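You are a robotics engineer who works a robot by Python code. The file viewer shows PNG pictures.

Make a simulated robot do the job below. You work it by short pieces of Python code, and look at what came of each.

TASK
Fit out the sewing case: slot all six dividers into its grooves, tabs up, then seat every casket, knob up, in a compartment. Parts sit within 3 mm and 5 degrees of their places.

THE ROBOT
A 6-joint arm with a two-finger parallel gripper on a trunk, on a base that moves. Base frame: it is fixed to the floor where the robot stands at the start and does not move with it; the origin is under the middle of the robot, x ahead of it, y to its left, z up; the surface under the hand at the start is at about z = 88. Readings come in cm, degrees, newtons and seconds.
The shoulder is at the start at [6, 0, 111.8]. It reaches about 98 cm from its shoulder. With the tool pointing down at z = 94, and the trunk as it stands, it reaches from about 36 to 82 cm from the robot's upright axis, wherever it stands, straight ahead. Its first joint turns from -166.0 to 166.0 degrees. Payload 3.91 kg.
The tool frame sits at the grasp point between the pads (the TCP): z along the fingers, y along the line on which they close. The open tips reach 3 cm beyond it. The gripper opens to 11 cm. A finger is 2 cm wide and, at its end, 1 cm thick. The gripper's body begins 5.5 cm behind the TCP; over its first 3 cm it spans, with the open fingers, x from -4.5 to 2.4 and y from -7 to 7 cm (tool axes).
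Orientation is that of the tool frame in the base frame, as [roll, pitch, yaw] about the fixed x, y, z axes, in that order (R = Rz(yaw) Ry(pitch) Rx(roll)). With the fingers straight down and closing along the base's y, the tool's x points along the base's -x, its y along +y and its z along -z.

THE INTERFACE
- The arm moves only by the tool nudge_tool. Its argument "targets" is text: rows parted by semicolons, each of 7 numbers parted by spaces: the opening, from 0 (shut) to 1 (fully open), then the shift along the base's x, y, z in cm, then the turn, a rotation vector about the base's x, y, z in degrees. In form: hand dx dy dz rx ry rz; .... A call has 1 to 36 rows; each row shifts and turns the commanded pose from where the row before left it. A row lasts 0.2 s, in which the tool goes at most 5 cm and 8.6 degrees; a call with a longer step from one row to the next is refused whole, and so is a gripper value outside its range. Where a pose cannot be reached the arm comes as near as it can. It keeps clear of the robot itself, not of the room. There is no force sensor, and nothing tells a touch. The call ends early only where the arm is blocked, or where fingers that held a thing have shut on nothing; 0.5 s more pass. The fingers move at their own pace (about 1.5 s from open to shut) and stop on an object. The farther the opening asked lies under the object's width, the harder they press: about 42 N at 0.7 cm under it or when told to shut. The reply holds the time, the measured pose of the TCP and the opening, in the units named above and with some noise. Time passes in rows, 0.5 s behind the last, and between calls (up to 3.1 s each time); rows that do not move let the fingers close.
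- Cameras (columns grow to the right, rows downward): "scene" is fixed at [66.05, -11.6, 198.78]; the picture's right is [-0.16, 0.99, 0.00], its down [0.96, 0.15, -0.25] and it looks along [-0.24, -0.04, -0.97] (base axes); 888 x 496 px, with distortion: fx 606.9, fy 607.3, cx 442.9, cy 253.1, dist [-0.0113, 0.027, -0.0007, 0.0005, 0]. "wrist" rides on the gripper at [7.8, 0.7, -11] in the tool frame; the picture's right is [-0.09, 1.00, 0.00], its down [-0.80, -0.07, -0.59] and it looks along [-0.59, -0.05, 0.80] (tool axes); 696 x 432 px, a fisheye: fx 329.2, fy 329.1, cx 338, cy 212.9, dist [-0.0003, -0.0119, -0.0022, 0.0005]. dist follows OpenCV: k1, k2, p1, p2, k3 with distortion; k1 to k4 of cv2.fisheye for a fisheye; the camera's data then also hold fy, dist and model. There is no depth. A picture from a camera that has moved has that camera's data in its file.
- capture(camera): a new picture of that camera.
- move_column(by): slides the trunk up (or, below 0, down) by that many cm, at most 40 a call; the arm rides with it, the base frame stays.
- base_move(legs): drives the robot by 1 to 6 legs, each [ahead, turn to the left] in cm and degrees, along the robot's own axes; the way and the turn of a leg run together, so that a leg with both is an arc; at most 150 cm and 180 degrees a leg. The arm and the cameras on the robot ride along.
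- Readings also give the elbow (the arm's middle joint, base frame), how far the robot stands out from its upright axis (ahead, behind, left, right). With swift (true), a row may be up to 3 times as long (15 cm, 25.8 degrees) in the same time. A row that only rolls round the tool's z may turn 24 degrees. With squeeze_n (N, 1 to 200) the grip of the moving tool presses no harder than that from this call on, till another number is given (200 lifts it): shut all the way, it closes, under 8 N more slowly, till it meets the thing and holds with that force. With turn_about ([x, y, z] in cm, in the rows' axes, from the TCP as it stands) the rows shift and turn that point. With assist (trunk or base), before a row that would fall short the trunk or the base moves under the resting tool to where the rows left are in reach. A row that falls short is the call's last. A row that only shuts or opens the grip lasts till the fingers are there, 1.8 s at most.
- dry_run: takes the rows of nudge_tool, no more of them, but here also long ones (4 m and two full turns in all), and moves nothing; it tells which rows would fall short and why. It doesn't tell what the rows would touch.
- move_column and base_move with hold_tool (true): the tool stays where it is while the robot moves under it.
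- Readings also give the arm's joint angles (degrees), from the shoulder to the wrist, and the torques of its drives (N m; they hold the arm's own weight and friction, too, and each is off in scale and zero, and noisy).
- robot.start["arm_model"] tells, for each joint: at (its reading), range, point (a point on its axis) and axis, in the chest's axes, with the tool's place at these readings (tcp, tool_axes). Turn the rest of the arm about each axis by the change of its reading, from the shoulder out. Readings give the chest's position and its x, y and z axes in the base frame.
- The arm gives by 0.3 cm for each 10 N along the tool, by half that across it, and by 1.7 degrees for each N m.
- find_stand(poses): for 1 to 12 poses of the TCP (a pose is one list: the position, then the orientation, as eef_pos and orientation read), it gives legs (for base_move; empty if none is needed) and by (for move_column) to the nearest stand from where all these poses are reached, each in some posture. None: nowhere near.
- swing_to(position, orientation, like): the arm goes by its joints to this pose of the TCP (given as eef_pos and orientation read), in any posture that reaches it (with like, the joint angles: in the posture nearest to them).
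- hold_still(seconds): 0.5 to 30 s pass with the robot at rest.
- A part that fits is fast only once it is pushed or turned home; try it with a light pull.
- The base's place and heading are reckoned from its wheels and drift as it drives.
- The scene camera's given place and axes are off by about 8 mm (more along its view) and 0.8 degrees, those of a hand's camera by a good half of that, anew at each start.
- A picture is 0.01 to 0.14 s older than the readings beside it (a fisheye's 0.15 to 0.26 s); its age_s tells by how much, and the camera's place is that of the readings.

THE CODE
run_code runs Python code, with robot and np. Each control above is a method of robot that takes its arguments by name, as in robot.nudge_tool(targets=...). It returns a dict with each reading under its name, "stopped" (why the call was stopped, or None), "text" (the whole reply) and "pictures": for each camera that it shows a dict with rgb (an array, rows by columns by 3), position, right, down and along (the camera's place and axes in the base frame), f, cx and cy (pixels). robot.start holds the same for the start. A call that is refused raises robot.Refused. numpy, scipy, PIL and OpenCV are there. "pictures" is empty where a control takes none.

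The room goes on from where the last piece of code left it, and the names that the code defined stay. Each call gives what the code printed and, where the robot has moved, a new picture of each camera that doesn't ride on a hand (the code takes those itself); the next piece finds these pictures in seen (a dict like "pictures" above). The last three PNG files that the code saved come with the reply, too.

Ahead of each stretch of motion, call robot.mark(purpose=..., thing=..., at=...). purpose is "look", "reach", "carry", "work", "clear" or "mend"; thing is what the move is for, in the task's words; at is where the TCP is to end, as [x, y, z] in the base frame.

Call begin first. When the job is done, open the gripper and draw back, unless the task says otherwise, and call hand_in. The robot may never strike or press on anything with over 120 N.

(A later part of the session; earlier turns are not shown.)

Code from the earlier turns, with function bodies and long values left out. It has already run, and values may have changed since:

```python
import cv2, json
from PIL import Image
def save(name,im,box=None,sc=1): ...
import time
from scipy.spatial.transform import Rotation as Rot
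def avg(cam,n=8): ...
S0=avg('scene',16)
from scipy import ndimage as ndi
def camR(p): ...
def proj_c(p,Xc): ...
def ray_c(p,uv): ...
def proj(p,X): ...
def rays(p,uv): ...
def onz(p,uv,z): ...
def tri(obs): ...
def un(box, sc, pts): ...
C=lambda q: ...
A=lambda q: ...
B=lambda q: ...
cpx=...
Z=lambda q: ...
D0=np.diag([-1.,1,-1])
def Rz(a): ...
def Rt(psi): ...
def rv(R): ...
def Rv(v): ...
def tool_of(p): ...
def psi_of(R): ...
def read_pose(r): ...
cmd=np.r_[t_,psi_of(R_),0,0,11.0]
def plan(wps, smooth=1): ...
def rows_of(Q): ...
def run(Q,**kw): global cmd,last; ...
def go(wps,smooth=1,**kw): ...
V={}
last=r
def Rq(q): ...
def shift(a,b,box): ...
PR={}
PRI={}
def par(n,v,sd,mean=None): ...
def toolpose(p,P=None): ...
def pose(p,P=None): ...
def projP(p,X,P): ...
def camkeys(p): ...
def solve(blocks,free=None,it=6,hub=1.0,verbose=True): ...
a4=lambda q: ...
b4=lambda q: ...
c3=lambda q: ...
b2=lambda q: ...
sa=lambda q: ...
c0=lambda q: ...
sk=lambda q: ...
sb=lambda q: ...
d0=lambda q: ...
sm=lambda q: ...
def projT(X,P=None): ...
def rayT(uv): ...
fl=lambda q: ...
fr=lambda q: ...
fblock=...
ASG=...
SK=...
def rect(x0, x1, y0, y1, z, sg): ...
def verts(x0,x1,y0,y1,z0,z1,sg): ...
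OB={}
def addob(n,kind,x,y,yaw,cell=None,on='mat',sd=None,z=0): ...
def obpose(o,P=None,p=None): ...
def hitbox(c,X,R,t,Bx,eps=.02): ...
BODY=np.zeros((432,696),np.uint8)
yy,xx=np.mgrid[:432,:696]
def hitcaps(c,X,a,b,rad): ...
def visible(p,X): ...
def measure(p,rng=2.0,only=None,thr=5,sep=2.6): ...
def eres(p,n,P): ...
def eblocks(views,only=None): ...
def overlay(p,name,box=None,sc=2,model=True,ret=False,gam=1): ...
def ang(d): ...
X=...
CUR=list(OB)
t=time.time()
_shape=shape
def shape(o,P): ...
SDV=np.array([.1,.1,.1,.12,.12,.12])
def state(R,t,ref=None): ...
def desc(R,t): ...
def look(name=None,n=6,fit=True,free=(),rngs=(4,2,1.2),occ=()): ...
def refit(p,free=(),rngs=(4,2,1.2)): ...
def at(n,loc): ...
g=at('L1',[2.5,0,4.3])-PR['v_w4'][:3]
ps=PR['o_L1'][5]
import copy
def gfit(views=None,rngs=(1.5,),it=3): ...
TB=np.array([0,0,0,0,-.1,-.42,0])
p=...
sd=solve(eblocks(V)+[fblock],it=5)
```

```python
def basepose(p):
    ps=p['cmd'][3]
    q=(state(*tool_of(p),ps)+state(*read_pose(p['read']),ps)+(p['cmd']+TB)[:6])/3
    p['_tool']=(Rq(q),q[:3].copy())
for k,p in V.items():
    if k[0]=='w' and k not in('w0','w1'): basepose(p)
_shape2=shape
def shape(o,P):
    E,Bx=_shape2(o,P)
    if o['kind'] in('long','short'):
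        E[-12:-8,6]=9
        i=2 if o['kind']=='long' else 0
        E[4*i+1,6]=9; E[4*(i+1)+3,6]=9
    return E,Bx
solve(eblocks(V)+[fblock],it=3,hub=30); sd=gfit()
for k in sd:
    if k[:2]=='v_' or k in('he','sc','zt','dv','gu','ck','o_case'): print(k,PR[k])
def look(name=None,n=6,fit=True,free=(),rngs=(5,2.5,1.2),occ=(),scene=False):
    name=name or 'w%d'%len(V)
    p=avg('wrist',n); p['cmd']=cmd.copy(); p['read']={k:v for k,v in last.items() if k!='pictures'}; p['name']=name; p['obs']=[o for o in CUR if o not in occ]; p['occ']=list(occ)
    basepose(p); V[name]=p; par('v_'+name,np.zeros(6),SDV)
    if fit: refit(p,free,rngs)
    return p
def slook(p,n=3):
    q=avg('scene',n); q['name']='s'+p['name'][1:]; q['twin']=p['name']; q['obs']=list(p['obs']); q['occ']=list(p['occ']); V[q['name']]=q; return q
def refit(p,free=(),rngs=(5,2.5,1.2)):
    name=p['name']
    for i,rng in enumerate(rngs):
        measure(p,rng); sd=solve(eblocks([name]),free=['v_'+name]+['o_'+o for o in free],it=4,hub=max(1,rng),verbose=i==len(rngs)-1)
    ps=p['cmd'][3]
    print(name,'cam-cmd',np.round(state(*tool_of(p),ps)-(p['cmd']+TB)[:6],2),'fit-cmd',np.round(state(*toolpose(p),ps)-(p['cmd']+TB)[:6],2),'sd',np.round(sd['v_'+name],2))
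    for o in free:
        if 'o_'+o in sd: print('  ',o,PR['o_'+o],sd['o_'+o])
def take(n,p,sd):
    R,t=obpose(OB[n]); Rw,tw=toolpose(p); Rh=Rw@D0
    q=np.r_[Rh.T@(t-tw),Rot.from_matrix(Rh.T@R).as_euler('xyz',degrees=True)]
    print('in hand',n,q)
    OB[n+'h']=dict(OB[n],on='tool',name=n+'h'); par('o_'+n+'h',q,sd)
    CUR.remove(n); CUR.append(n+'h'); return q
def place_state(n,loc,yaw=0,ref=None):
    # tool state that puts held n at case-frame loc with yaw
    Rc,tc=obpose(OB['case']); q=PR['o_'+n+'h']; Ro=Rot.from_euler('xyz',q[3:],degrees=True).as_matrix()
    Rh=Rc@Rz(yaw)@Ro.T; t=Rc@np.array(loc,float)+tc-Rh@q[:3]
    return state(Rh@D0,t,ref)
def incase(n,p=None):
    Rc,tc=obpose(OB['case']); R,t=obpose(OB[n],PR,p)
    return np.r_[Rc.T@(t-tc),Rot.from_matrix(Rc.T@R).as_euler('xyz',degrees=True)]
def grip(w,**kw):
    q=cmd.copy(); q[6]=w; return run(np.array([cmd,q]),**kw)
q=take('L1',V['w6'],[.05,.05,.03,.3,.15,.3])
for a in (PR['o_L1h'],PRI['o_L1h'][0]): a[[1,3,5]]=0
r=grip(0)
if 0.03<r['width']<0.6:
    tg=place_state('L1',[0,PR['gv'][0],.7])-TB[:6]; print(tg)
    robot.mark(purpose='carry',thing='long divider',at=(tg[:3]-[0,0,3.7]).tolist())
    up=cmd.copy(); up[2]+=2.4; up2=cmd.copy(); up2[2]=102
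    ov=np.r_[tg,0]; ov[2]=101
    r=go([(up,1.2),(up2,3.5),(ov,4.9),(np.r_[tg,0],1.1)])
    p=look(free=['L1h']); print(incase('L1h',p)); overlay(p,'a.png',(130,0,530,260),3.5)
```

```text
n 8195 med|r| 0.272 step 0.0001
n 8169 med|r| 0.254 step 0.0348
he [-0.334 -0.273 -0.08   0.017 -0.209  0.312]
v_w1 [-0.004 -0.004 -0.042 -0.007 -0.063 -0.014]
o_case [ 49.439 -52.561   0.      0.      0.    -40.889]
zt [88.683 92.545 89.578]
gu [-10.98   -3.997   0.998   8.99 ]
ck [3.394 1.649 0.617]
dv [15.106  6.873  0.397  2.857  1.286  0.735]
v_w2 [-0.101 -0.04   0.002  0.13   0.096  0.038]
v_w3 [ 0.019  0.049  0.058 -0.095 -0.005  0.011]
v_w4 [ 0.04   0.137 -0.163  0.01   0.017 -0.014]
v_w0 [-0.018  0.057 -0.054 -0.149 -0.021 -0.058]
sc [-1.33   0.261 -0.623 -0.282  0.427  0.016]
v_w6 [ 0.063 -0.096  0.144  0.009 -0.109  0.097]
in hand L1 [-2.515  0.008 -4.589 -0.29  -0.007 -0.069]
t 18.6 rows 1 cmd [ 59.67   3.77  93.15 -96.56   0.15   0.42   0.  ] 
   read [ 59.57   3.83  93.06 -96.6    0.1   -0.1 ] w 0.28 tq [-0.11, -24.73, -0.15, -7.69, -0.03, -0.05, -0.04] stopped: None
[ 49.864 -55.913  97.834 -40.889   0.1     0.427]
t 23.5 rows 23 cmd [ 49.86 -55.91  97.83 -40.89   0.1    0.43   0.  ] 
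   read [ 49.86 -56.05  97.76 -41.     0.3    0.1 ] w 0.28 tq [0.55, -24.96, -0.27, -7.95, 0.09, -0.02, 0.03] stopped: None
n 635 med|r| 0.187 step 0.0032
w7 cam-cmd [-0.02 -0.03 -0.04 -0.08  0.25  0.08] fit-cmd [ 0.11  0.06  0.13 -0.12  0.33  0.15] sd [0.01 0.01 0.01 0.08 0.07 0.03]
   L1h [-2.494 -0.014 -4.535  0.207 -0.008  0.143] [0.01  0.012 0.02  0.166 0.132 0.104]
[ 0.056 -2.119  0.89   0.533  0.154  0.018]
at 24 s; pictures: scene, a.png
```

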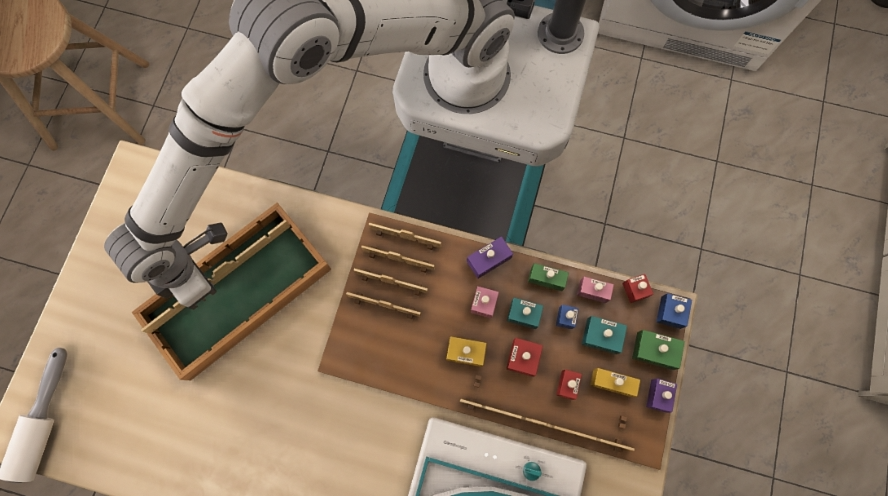

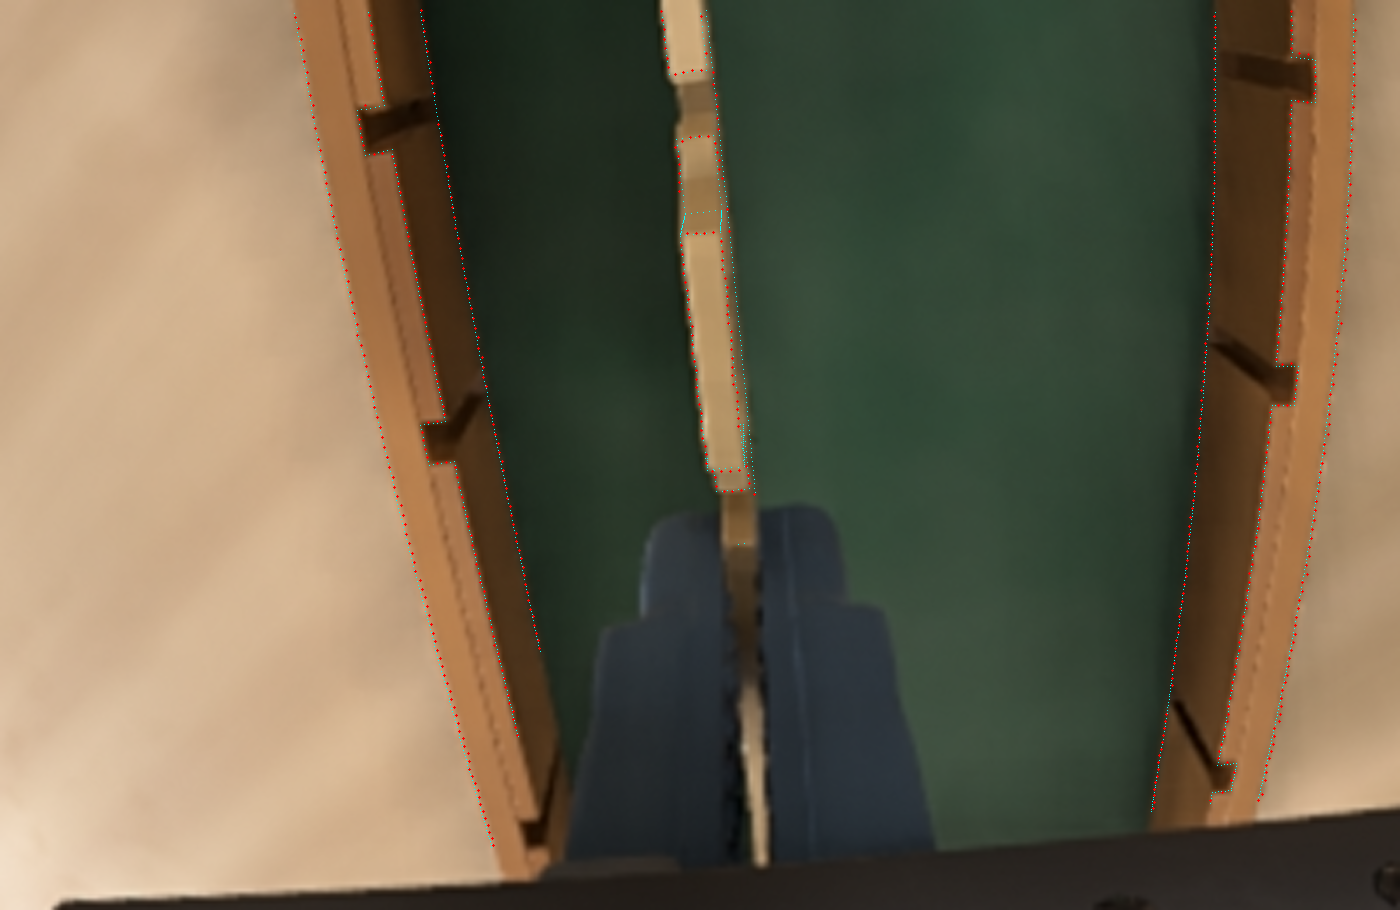

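```python
q=slook(p); measure(q,1.5); 
for n in('L1h','case'): e=eres(q,n,PR); print(n,len(e),e.mean(),e.std())
sd=solve(eblocks([p['name'],q['name']]),free=['v_'+p['name'],'o_L1h'],it=4); print(PR['o_L1h'],incase('L1h',p))
overlay(q,'a.png',(120,195,340,385),6)
overlay(p,'b.png',(440,0,540,130),10,model=False,gam=.6)
overlay(p,'c.png',(200,10,300,150),9,model=False,gam=.6)
```

```text
L1h 134 0.17178339529999054 0.21159529468484947
case 364 0.004849891509297077 0.132879331073797
n 769 med|r| 0.187 step 0.0005
[-2.49  -0.007 -4.544  0.327 -0.056  0.14 ] [ 0.057 -2.112  0.88   0.655  0.1    0.015]
at 24 s; pictures: a.png, b.png, c.png
```

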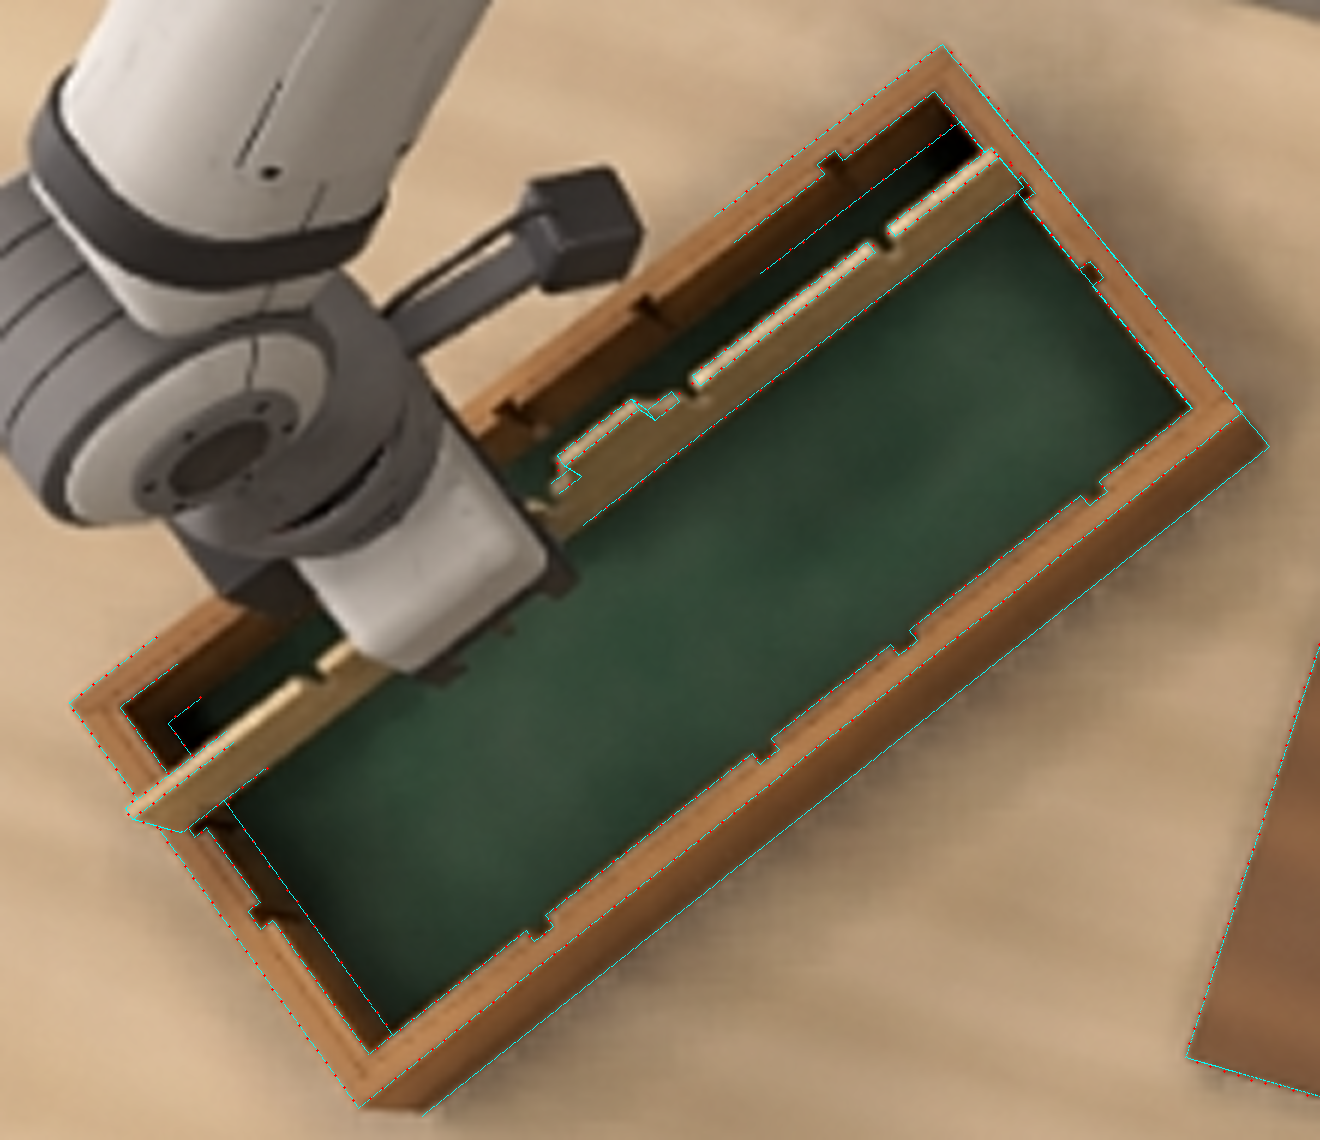

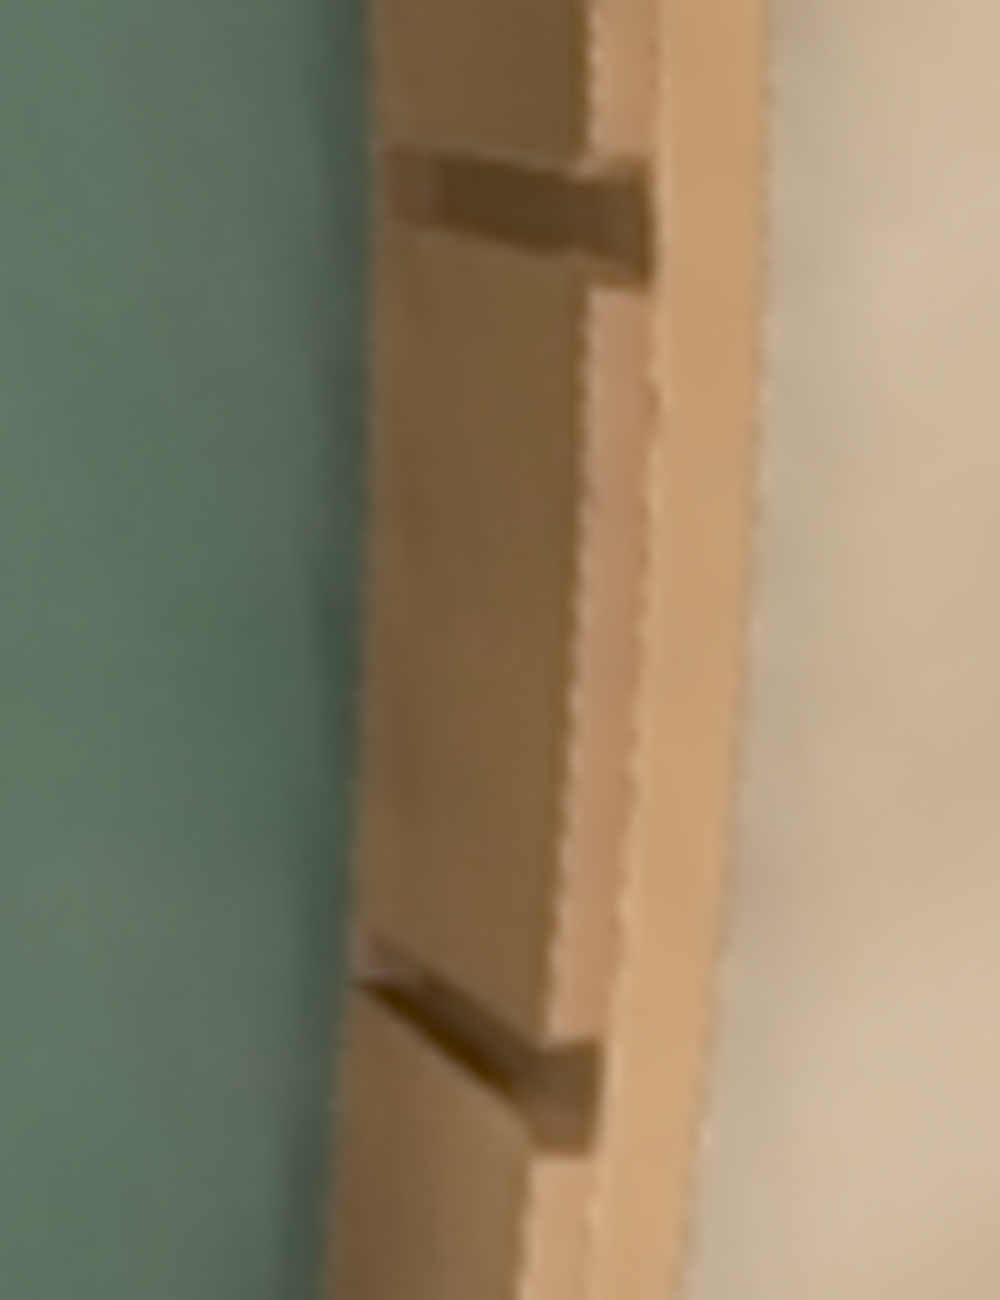

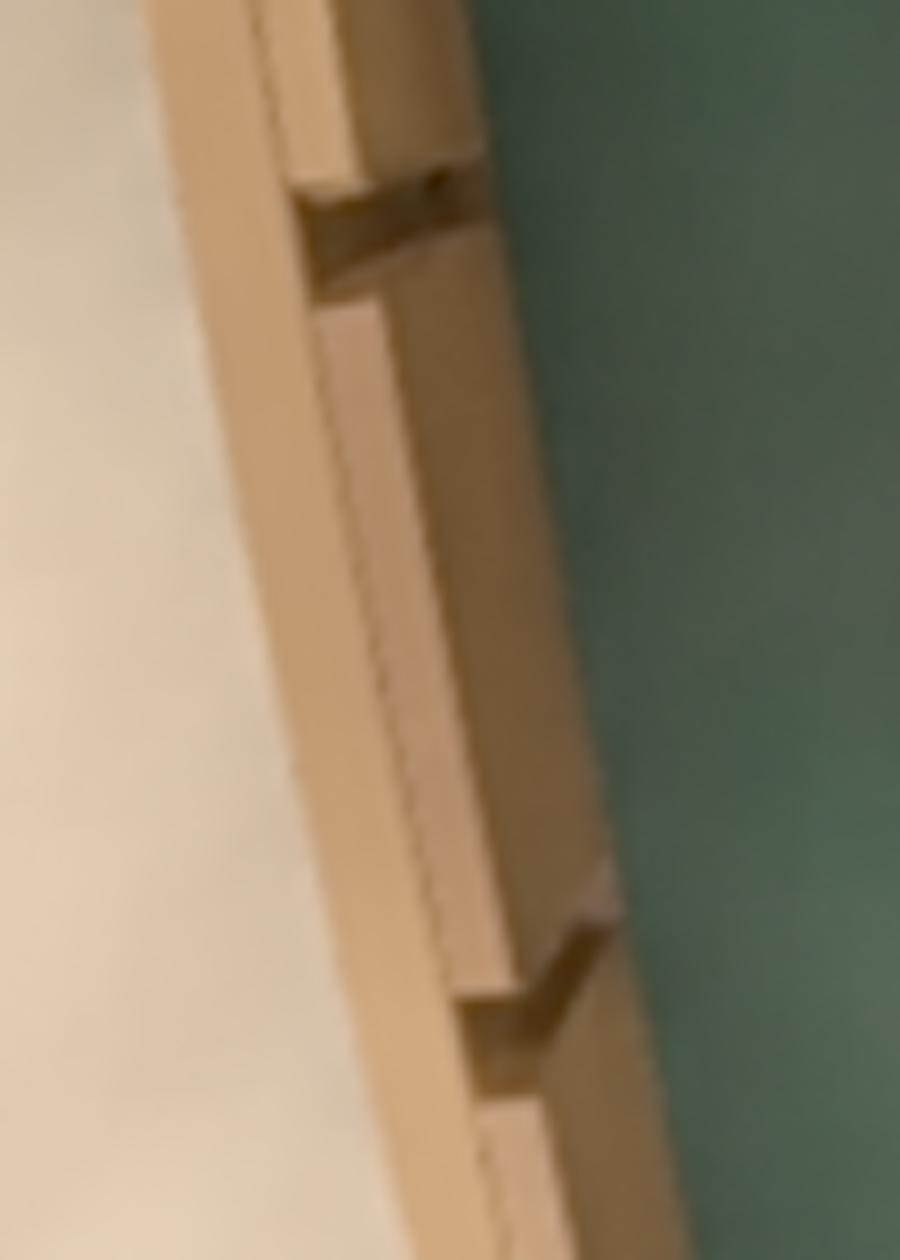

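```python
def corr(n,p,loc,yaw=0,kt=.6):
    e=incase(n+'h',p); ey=(e[5]-yaw+90)%180-90
    Rc,tc=obpose(OB['case']); Ro,to=obpose(OB[n+'h'],PR,p); Rw,tw=toolpose(p)
    tilt=np.degrees(np.cross(Ro[:,2],[0,0,1]))*kt
    dR=Rv([tilt[0],tilt[1],-ey]); goal=Rc@np.array(loc,float)+tc
    d=state(dR@Rw,goal+dR@(tw-to))-state(Rw,tw)
    return np.r_[cmd[:6]+d,cmd[6]]
def dz(q,z): q=np.array(q,float); q[2]+=z; return q
tg=corr('L1',p,[0,PR['gv'][0],-.6]); print(tg-cmd)
r=go([(dz(tg,1.1),.3),(tg,.4)])
p=look(free=['L1h']); print(incase('L1h',p)); q=slook(p); measure(q,1.5); overlay(q,'a.png',(120,195,340,385),6)
```

```text
[-0.121 -0.046 -1.478 -0.016 -0.393 -0.061  0.   ]
t 25.3 rows 7 cmd [ 49.74 -55.96  96.36 -40.9   -0.29   0.37   0.  ] 
   read [ 49.71 -55.84  96.35 -40.9   -0.1    0.1 ] w 0.28 tq [1.62, -24.15, -0.32, -7.89, -0.37, 0.07, 0.05] stopped: None
n 593 med|r| 0.187 step 0.0034
w9 cam-cmd [-0.18  0.07  0.07 -0.09  0.06  0.09] fit-cmd [ 0.07  0.11  0.12 -0.14  0.1   0.1 ] sd [0.01 0.01 0.01 0.08 0.08 0.03]
   L1h [-2.494 -0.017 -4.536  0.194  0.029  0.215] [0.01  0.012 0.02  0.169 0.132 0.104]
[-0.063 -2.282 -0.599 -0.103  0.071  0.063]
at 25 s; pictures: scene, a.png
```

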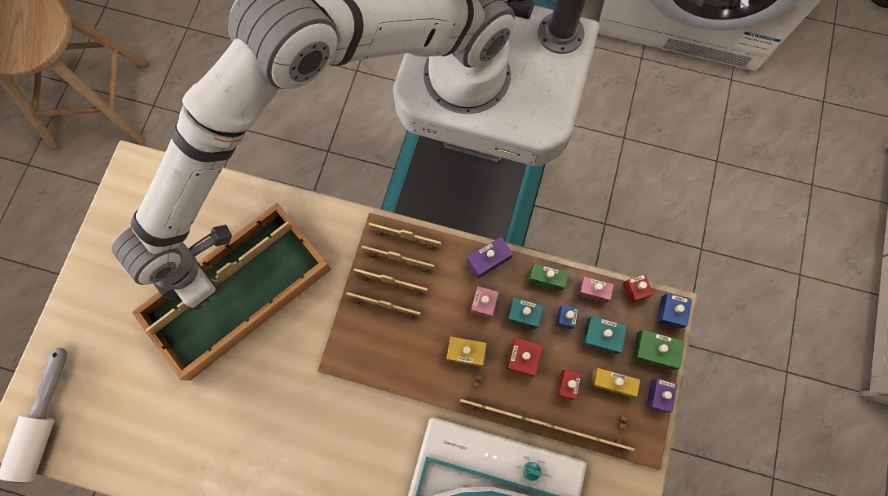

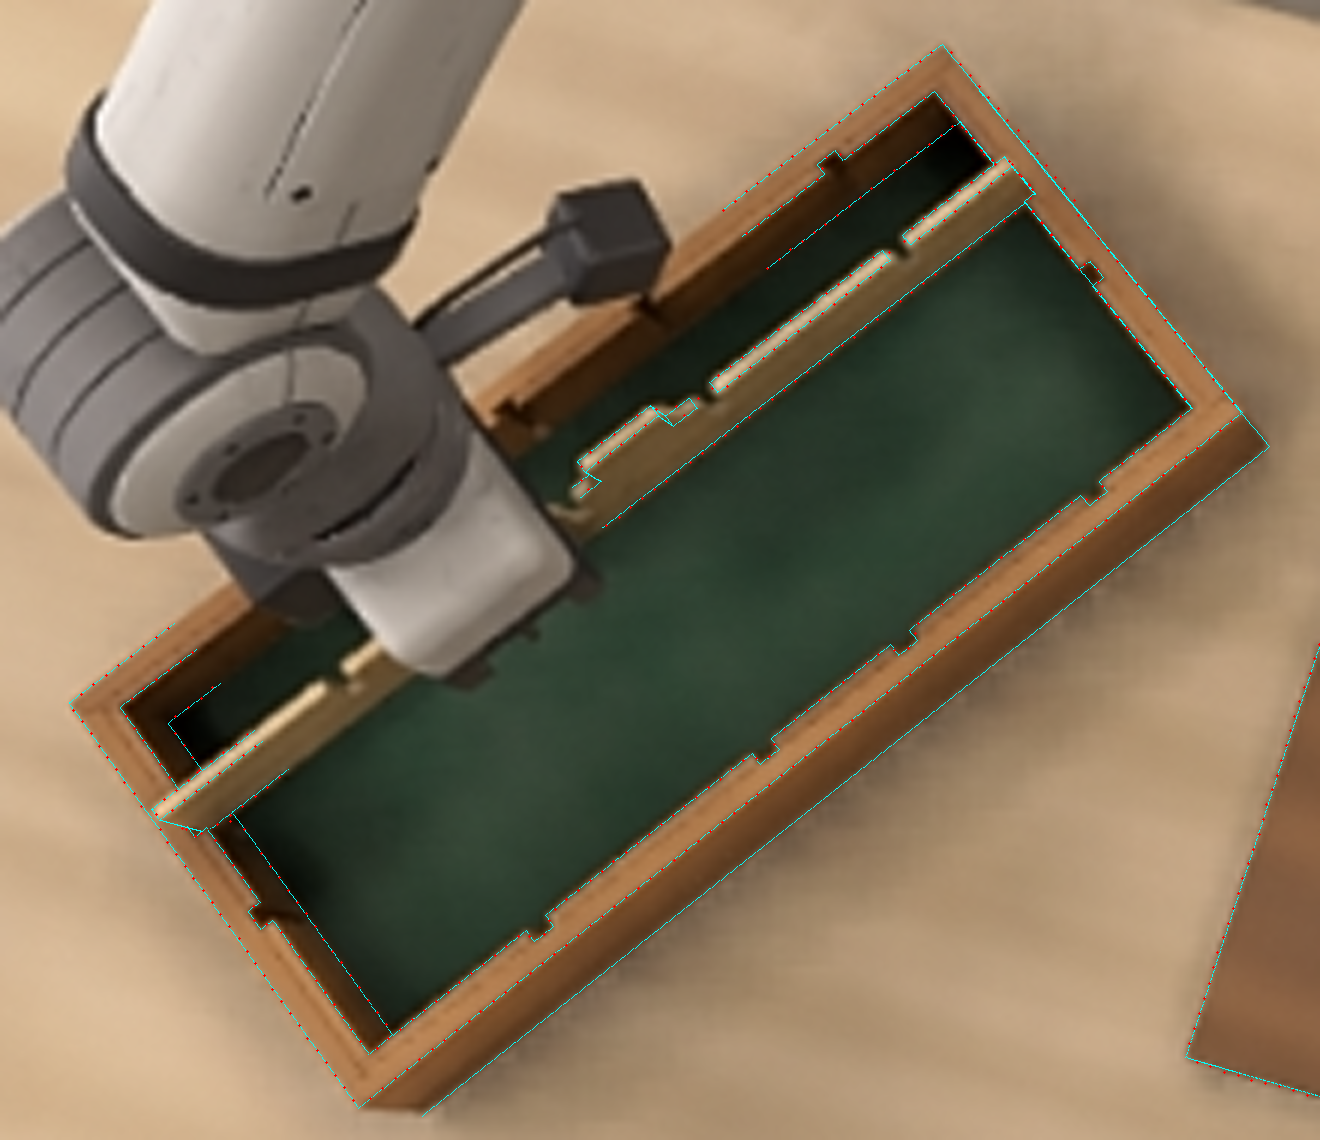

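```python
ZF=PR['zt'][2]-PR['zt'][1]
tg=corr('L1',p,[-.02,PR['gv'][0],ZF-.12],kt=0); print(tg-cmd)
r=go([(tg,.7)])
p=look(free=['L1h']); print(incase('L1h',p),ZF); q=slook(p); measure(q,1.5); overlay(q,'a.png',(120,195,340,385),5); overlay(p,'b.png',(130,0,560,260),3)
```

```text
[ 0.047 -0.011 -2.488 -0.063  0.     0.     0.   ]
t 26.7 rows 6 cmd [ 49.79 -55.97  93.87 -40.97  -0.29   0.37   0.  ] 
   read [ 49.7  -55.81  94.12 -40.9   -0.2    0.1 ] w 0.28 tq [0.73, -19.78, -0.35, -5.48, -0.2, -0.37, 0.02] stopped: None
n 588 med|r| 0.162 step 0.0095
w11 cam-cmd [-0.08  0.15  0.4  -0.02  0.06  0.14] fit-cmd [ 0.01  0.13  0.3  -0.05  0.07  0.12] sd [0.01 0.01 0.01 0.08 0.07 0.03]
   L1h [-2.492 -0.018 -4.536  0.175  0.011  0.177] [0.01  0.012 0.019 0.163 0.133 0.1  ]
[-0.08  -2.286 -2.911 -0.149  0.078  0.053] -2.9674564546842817
at 27 s; pictures: scene, a.png, b.png
```

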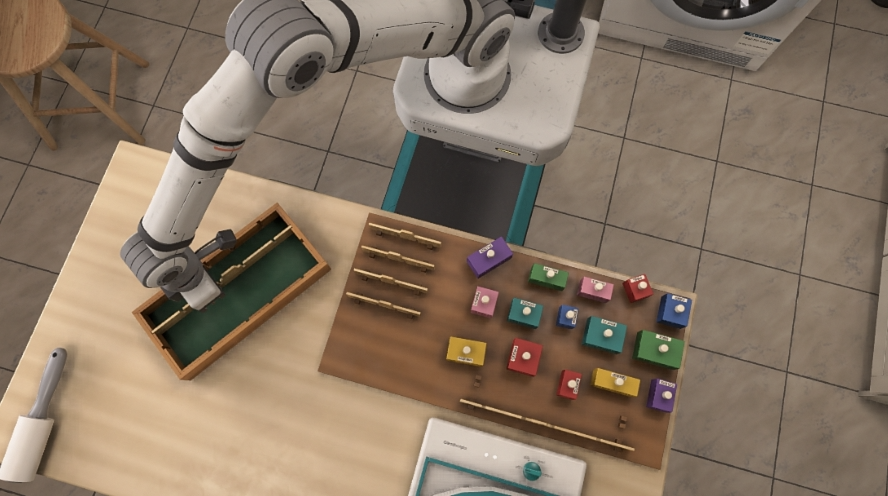

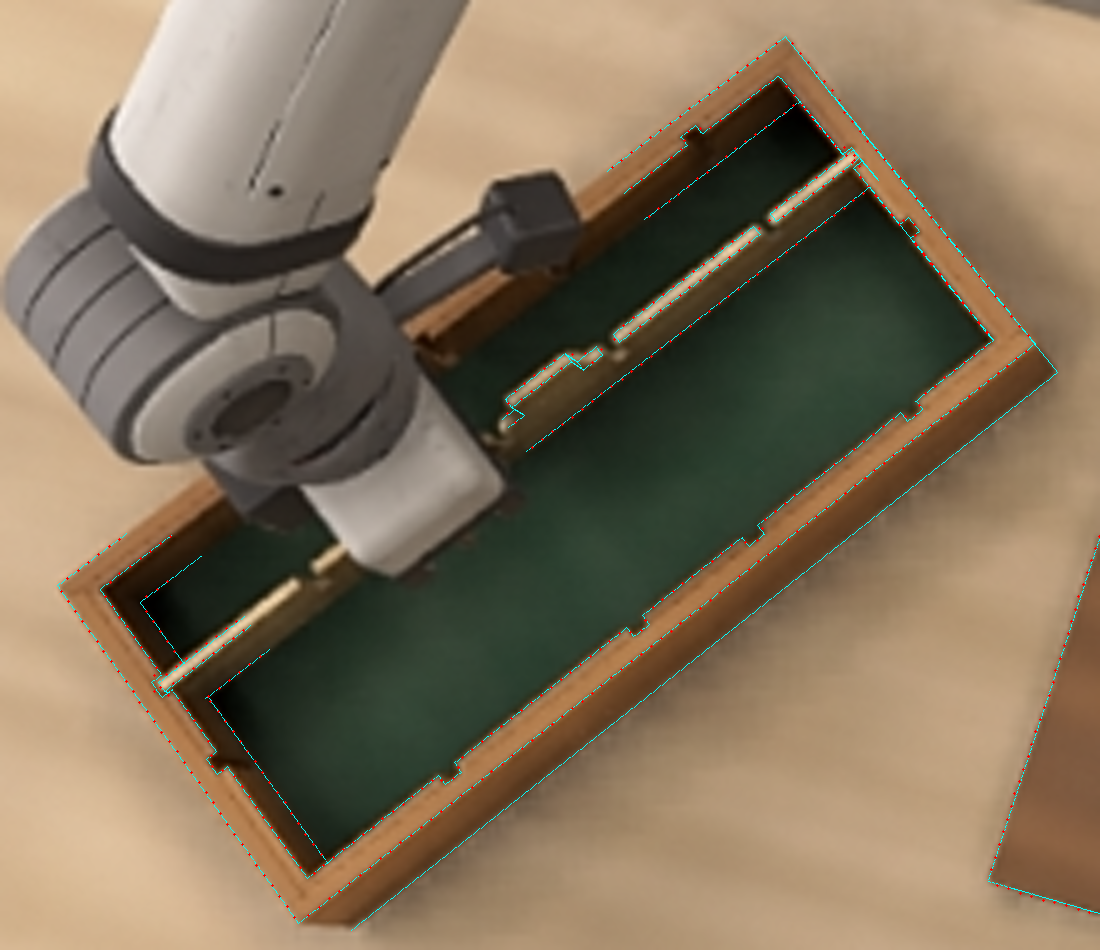

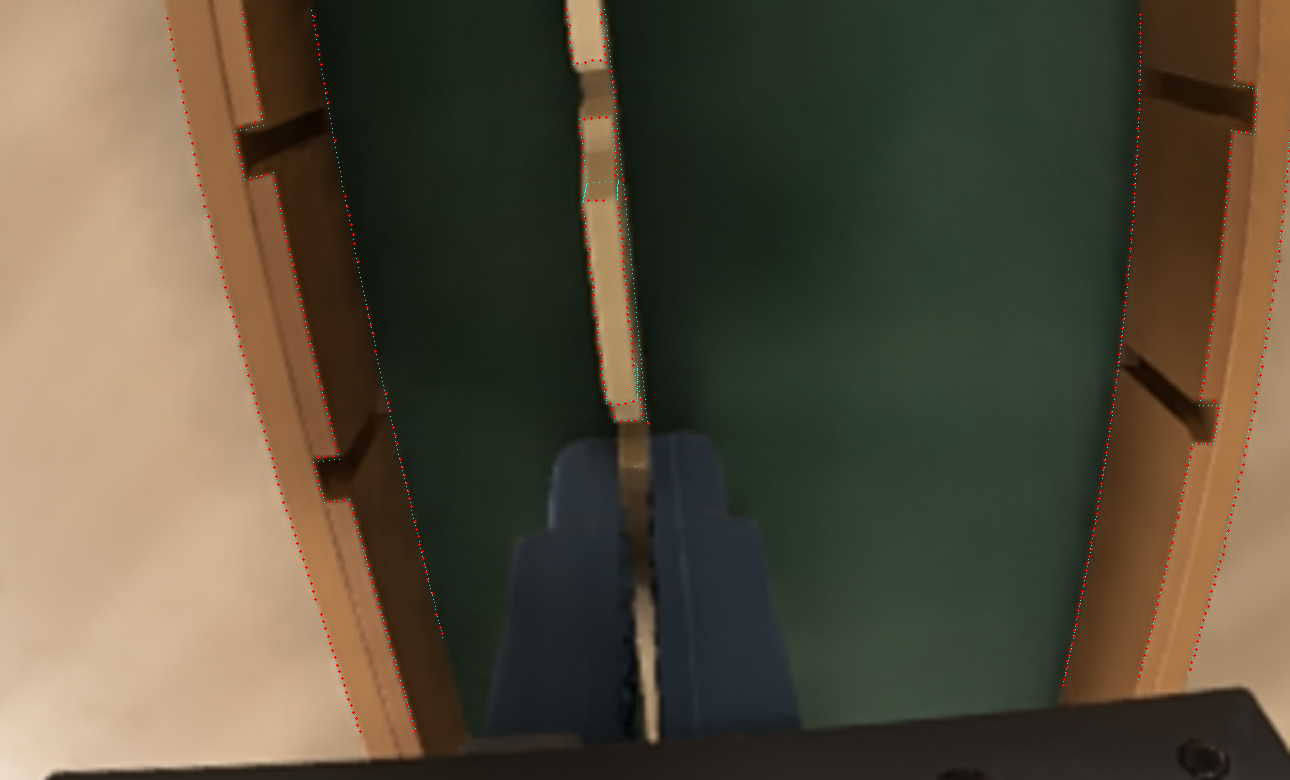

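```python
ERR=[]
def noteerr(p): ERR.append((p['cmd'][:3].copy(),state(*toolpose(p),p['cmd'][3])-p['cmd'][:6]))
for k in('w6','w7','w9'): noteerr(V[k])
def tocmd(st,w):
    ws=np.array([1/(np.linalg.norm(a-st[:3])**2+36)**1.5 for a,e in ERR]); e=ws@np.array([e for a,e in ERR])/ws.sum()
    e[3]*=.3; e[4]*=.5
    return np.r_[st[:6]-e,w]
def put(n,p):
    R,t=obpose(OB[n+'h'],PR,p)
    addob(n+'c',OB[n]['kind'],t[0],t[1],ang(R[:,0]),cell=OB[n]['cell'],on='floor',sd=[.2,.2,.1,1,.5,1],z=.05)
    CUR.remove(n+'h'); CUR.append(n+'c')
def ingrip(n,p):
    R,t=obpose(OB[n]); Rw,tw=toolpose(p); Rh=Rw@D0
    return np.r_[Rh.T@(t-tw),Rot.from_matrix(Rh.T@R).as_euler('xyz',degrees=True)]
def setz(q,z): q=np.array(q,float); q[2]=z; return q
def release(n,p,thing,w):
    robot.mark(purpose='clear',thing=thing,at=setz(cmd,100)[:3].tolist()); put(n,p); return grip(w)
def reach(n,loc,ps,w,thing,zc=100.5):
    g=tocmd(np.r_[at(n,loc),ps,0,0],w)
    robot.mark(purpose='reach',thing=thing,at=g[:3].tolist())
    r=go([(setz(cmd,zc),2.3),(setz(g,zc),4.9),(g,1.9)])
    p=look(); print('in grip',ingrip(n,p)); noteerr(p); return p
release('L1',p,'long divider',2.2)
p=reach('L2',[-1.5,0,4.7],PR['o_L2'][5],2.2,'long divider')
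overlay(p,'a.png',(130,0,560,260),3)
```

```text
t 27.7 rows 1 cmd [ 49.79 -55.97  93.87 -40.97  -0.29   0.37   2.2 ] 
   read [ 49.72 -55.78  93.71 -40.9   -0.2    0.1 ] w 2.2 tq [0.21, -25.47, -0.43, -8.2, -0.01, 0.08, -0.09] stopped: None
t 32.8 rows 24 cmd [63.78  4.31 93.26 83.41 -0.    0.41  2.2 ] 
   read [63.69  4.43 93.26 83.5   0.3   0.  ] w 2.2 tq [0.28, -26.88, -0.19, -7.6, -0.01, -0.08, -0.05] stopped: None
n 985 med|r| 0.469 step 0.001
w13 cam-cmd [-0.21  0.16  0.08  0.05  0.31 -0.01] fit-cmd [-0.12 -0.19  0.13  0.07  0.3   0.19] sd [0.   0.   0.01 0.02 0.02 0.01]
in grip [ 1.674 -0.038 -4.705  0.033 -0.178 -0.043]
at 33 s; pictures: scene, a.png
```

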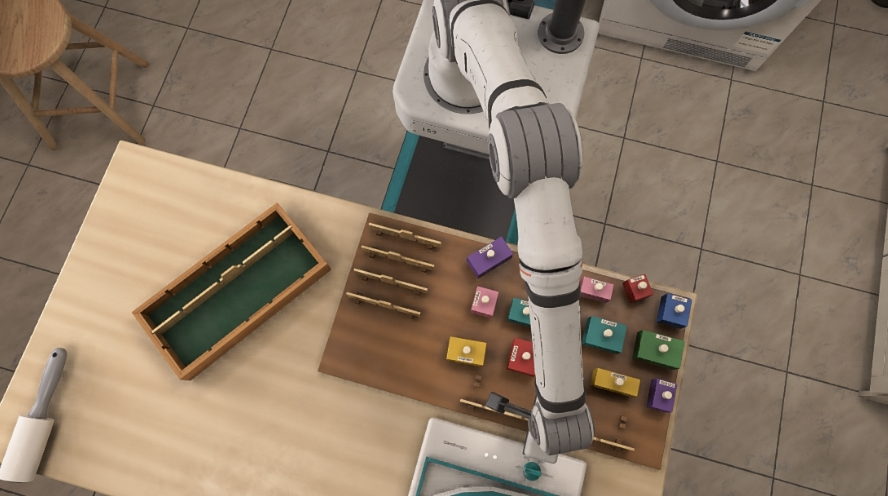

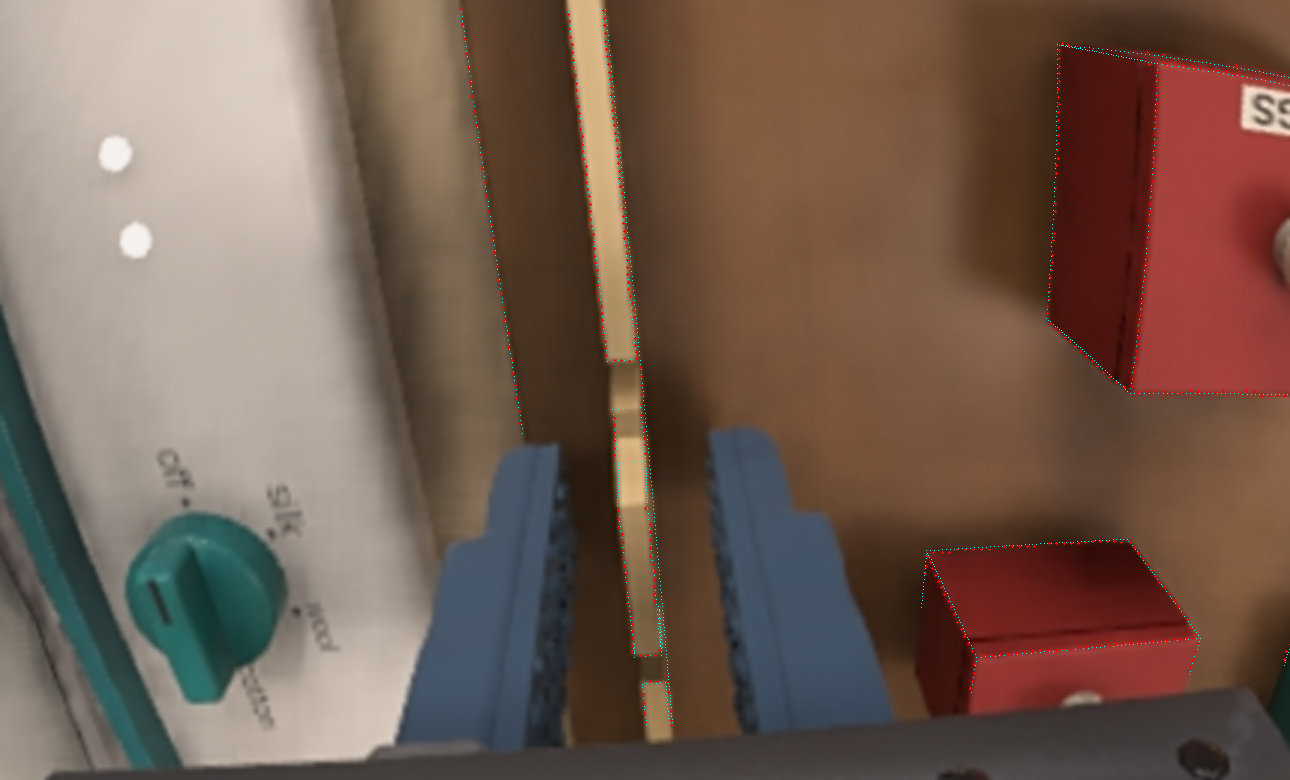

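```python
GV=['s0','w0','w1','w2','w3','w4','w6','w7','s7','w9','s9','w13']
sd=gfit(GV,rngs=(1.5,1.2))
for k in sd:
    if k[:2]!='o_' or k in('o_case','o_L1h','o_L2'): print(k,PR[k],sd[k])
print(ingrip('L2',p))
for v in GV: print(v,{n:round(float(np.sqrt(np.median(eres(V[v],n,PR)**2))),2) for n in V[v]['meas']})
```

```text
n 14820 med|r| 0.225 step 0.0297
n 14740 med|r| 0.222 step 0.0073
sc [-1.283  0.341 -0.536 -0.306  0.449 -0.018] [0.099 0.077 0.111 0.033 0.049 0.058]
o_case [ 49.391 -52.591   0.      0.      0.    -40.913] [0.046 0.047 0.    0.    0.    0.061]
zt [88.557 92.452 89.469] [0.047 0.047 0.053]
bias [-0.009  0.069] [0.007 0.009]
cdim [14.806  6.551  1.076  0.408  0.723] [0.016 0.007 0.004 0.003 0.006]
gu [-11.     -4.006   0.998   9.002] [0.016 0.01  0.009 0.015]
gv [-2.256  1.232] [0.015 0.014]
mat [15.449 30.886] [0.017 0.034]
cl [3.43  6.411 4.407 7.415 5.406] [0.007 0.009 0.007 0.011 0.008]
cw [3.9   2.906 4.882] [0.007 0.005 0.007]
ck [3.404 1.655 0.617] [0.007 0.004 0.002]
dv [15.153  6.886  0.401  2.875  1.283  0.735] [0.021 0.011 0.002 0.009 0.008 0.005]
tab [-1.488  1.296 -0.499  1.03 ] [0.009 0.004 0.013 0.011]
o_L2 [63.879  5.826  0.     0.259  0.    83.406] [0.051 0.051 0.    0.134 0.    0.062]
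he [-0.323 -0.268 -0.072  0.011 -0.18   0.369] [0.021 0.017 0.033 0.044 0.043 0.065]
v_w0 [-0.103  0.075 -0.069 -0.18  -0.039 -0.043] [0.051 0.049 0.039 0.047 0.055 0.044]
v_w1 [-0.1   -0.019 -0.067 -0.022 -0.066  0.007] [0.063 0.061 0.055 0.057 0.058 0.048]
v_w2 [-0.15  -0.066  0.001  0.129  0.089  0.061] [0.049 0.046 0.04  0.065 0.071 0.047]
v_w3 [-0.009  0.104  0.033 -0.174 -0.038  0.045] [0.043 0.043 0.039 0.065 0.068 0.049]
v_w4 [ 0.04   0.198 -0.21   0.014 -0.011 -0.004] [0.052 0.055 0.037 0.052 0.054 0.044]
v_w6 [ 0.065 -0.038  0.062  0.003 -0.107  0.085] [0.048 0.05  0.037 0.051 0.049 0.044]
v_w7 [ 0.089  0.078  0.124  0.094 -0.022 -0.05 ] [0.047 0.047 0.036 0.073 0.073 0.049]
o_L1h [-2.503 -0.005 -4.571  0.368 -0.006  0.09 ] [0.02  0.011 0.027 0.108 0.111 0.083]
v_w9 [ 0.103 -0.008  0.05  -0.016 -0.009 -0.076] [0.047 0.047 0.037 0.075 0.078 0.049]
v_w13 [-0.014 -0.221  0.033 -0.128  0.038  0.019] [0.05  0.053 0.037 0.05  0.052 0.044]
fing [0.944 3.039 0.006 0.007] [0.011 0.032 0.018 0.024]
[ 1.666 -0.034 -4.759  0.101 -0.125 -0.074]
s0 {'case': 0.06, 'mat': 0.12, 'purpleL': 0.08, 'greenS': 0.15, 'pinkM': 0.09, 'tealM': 0.12, 'blueS': 0.15, 'yellowM': 0.09, 'redL': 0.1, 'redM': 0.13, 'pinkS': 0.12, 'redS': 0.16, 'blueM': 0.1, 'tealL': 0.11, 'greenL': 0.1, 'yellowL': 0.1, 'purpleM': 0.15, 'L1': 0.13, 'L2': 0.15, 'D1': 0.08, 'D2': 0.1, 'D3': 0.07, 'D4': 0.07}
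w0 {'case': 0.11, 'mat': 0.61, 'purpleL': 0.14, 'greenS': 0.21, 'pinkM': 0.19, 'tealM': 0.19, 'blueS': 0.24, 'redL': 0.23, 'redM': 0.22, 'pinkS': 0.18, 'redS': 0.16, 'blueM': 0.38, 'tealL': 0.16, 'greenL': 0.17, 'yellowL': 0.19, 'purpleM': 0.32, 'L1': 0.22, 'L2': 0.23, 'D1': 0.19, 'D2': 0.26, 'D3': 0.14, 'D4': 0.22}
w1 {'case': 0.14, 'mat': 0.59, 'purpleL': 0.2, 'greenS': 0.23, 'pinkM': 0.2, 'tealM': 0.17, 'blueS': 0.12, 'yellowM': 0.19, 'redL': 0.14, 'redM': 0.28, 'tealL': 0.07, 'yellowL': 0.55, 'L1': 0.26, 'L2': 0.27, 'D1': 0.13, 'D2': 0.09, 'D3': 0.17, 'D4': 0.16}
w2 {'case': 0.19, 'mat': 0.18}
w3 {'case': 0.13, 'mat': 0.22, 'yellowM': 0.11, 'L1': 0.14, 'L2': 0.09, 'D1': 0.15, 'D2': 0.14, 'D3': 0.14, 'D4': 0.19}
w4 {'mat': 0.26, 'purpleL': 0.13, 'greenS': 0.12, 'tealM': 0.22, 'blueS': 0.16, 'yellowM': 0.18, 'redL': 0.2, 'redM': 0.17, 'pinkS': 0.14, 'redS': 0.13, 'blueM': 0.12, 'tealL': 0.17, 'greenL': 0.15, 'yellowL': 0.17, 'L1': 0.19, 'L2': 0.22}
w6 {'mat': 0.75, 'purpleL': 0.16, 'greenS': 0.17, 'tealM': 0.2, 'blueS': 0.1, 'redL': 0.31, 'redM': 0.31, 'pinkS': 0.23, 'tealL': 0.11, 'yellowL': 0.15, 'L1': 0.23, 'L2': 0.19}
w7 {'case': 0.18, 'mat': 0.6, 'L1h': 0.23}
s7 {'case': 0.06, 'mat': 0.12, 'purpleL': 0.08, 'greenS': 0.17, 'pinkM': 0.07, 'tealM': 0.08, 'blueS': 0.14, 'yellowM': 0.12, 'redL': 0.12, 'redM': 0.13, 'pinkS': 0.12, 'redS': 0.16, 'blueM': 0.09, 'tealL': 0.12, 'greenL': 0.09, 'yellowL': 0.09, 'purpleM': 0.12, 'L2': 0.15, 'D1': 0.08, 'D2': 0.1, 'D3': 0.08, 'D4': 0.09, 'L1h': 0.11}
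w9 {'case': 0.19, 'mat': 0.59, 'L1h': 0.21}
s9 {'case': 0.06, 'mat': 0.12, 'purpleL': 0.08, 'greenS': 0.17, 'pinkM': 0.09, 'tealM': 0.14, 'blueS': 0.15, 'yellowM': 0.12, 'redL': 0.13, 'redM': 0.14, 'pinkS': 0.12, 'redS': 0.16, 'blueM': 0.09, 'tealL': 0.12, 'greenL': 0.09, 'yellowL': 0.09, 'purpleM': 0.15, 'L2': 0.15, 'D1': 0.08, 'D2': 0.09, 'D3': 0.07, 'D4': 0.09, 'L1h': 0.13}
w13 {'mat': 0.16, 'greenS': 0.17, 'tealM': 0.19, 'blueS': 0.27, 'redL': 0.31, 'redM': 0.3, 'pinkS': 0.13, 'redS': 0.22, 'blueM': 0.17, 'tealL': 0.2, 'L2': 0.3}
at 33 s; pictures: none, as the robot has not moved
```

```python
ERR.clear()
for k in('w6','w7','w9','w13'): noteerr(V[k])
CUR.remove('mat')
ZF=-2.93
PR['o_L1c'][:2]=PRI['o_L1c'][0][:2]=at('case',[-.08,-2.28,0])[:2]
def take_div(n,p):
    take(n,p,[.05,.04,.03,.3,.15,.25])
    for a in (PR['o_'+n+'h'],PRI['o_'+n+'h'][0]):
        flip=abs(a[5])>90
        a[1]=0; a[3]=-.2 if flip else .2; a[5]=180.1 if flip else .1
def carry(n,loc,yaw,thing,ref,zc=101.5,hov=.6,lift=2.4,free=()):
    tg=tocmd(place_state(n,[*loc,hov],yaw,ref),cmd[6])
    robot.mark(purpose='carry',thing=thing,at=(tg[:3]+[0,0,ZF-hov]).tolist())
    r=go([(dz(cmd,lift),1.25),(setz(cmd,zc),3.5),(setz(tg,max(tg[2]+2.5,zc-.5)),4.9),(tg,1.1)])
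    p=look(free=[n+'h',*free]); print('in case',incase(n+'h',p),'goal',loc); noteerr(p); return p
take_div('L2',p)
r=grip(0)
if 0.03<r['width']<0.6:
    p=carry('L2',[0,1.24],0,'long divider',-41,free=['L1c']); print(incase('L1c'))
    q=slook(p); measure(q,1.5); overlay(q,'a.png',(120,195,340,385),5); overlay(p,'b.png',(130,0,560,260),3)
```

```text
in hand L2 [ 1.666 -0.034 -4.759  0.101 -0.125 -0.074]
t 33.6 rows 1 cmd [63.78  4.31 93.26 83.41 -0.    0.41  0.  ] 
   read [63.73  4.42 93.25 83.5   0.2   0.  ] w 0.38 tq [0.21, -26.06, -0.47, -7.92, -0.09, 0.0, 0.01] stopped: None
t 38.7 rows 24 cmd [ 48.91 -50.59  97.74 -40.98  -0.25   0.46   0.  ] 
   read [ 48.81 -50.56  97.69 -40.9   -0.3    0.1 ] w 0.33 tq [0.44, -23.08, -0.16, -7.83, 0.1, -0.04, -0.07] stopped: None
n 811 med|r| 0.163 step 0.004
w14 cam-cmd [-0.14 -0.01 -0.04  0.09  0.13  0.14] fit-cmd [-0.1   0.04  0.12  0.08  0.06  0.19] sd [0.01 0.01 0.01 0.07 0.07 0.03]
   L2h [ 1.749 -0.014 -4.739  0.14  -0.042  0.076] [0.017 0.015 0.029 0.263 0.146 0.077]
   L1c [ 47.876 -54.311   0.05    0.429  -0.206 -40.882] [0.029 0.032 0.054 0.211 0.427 0.123]
in case [-0.044  1.12   0.655 -0.148  0.185  0.089] goal [0, 1.24]
[-0.018 -2.292 -2.933  0.429 -0.206  0.031]
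at 39 s; pictures: scene, a.png, b.png
```

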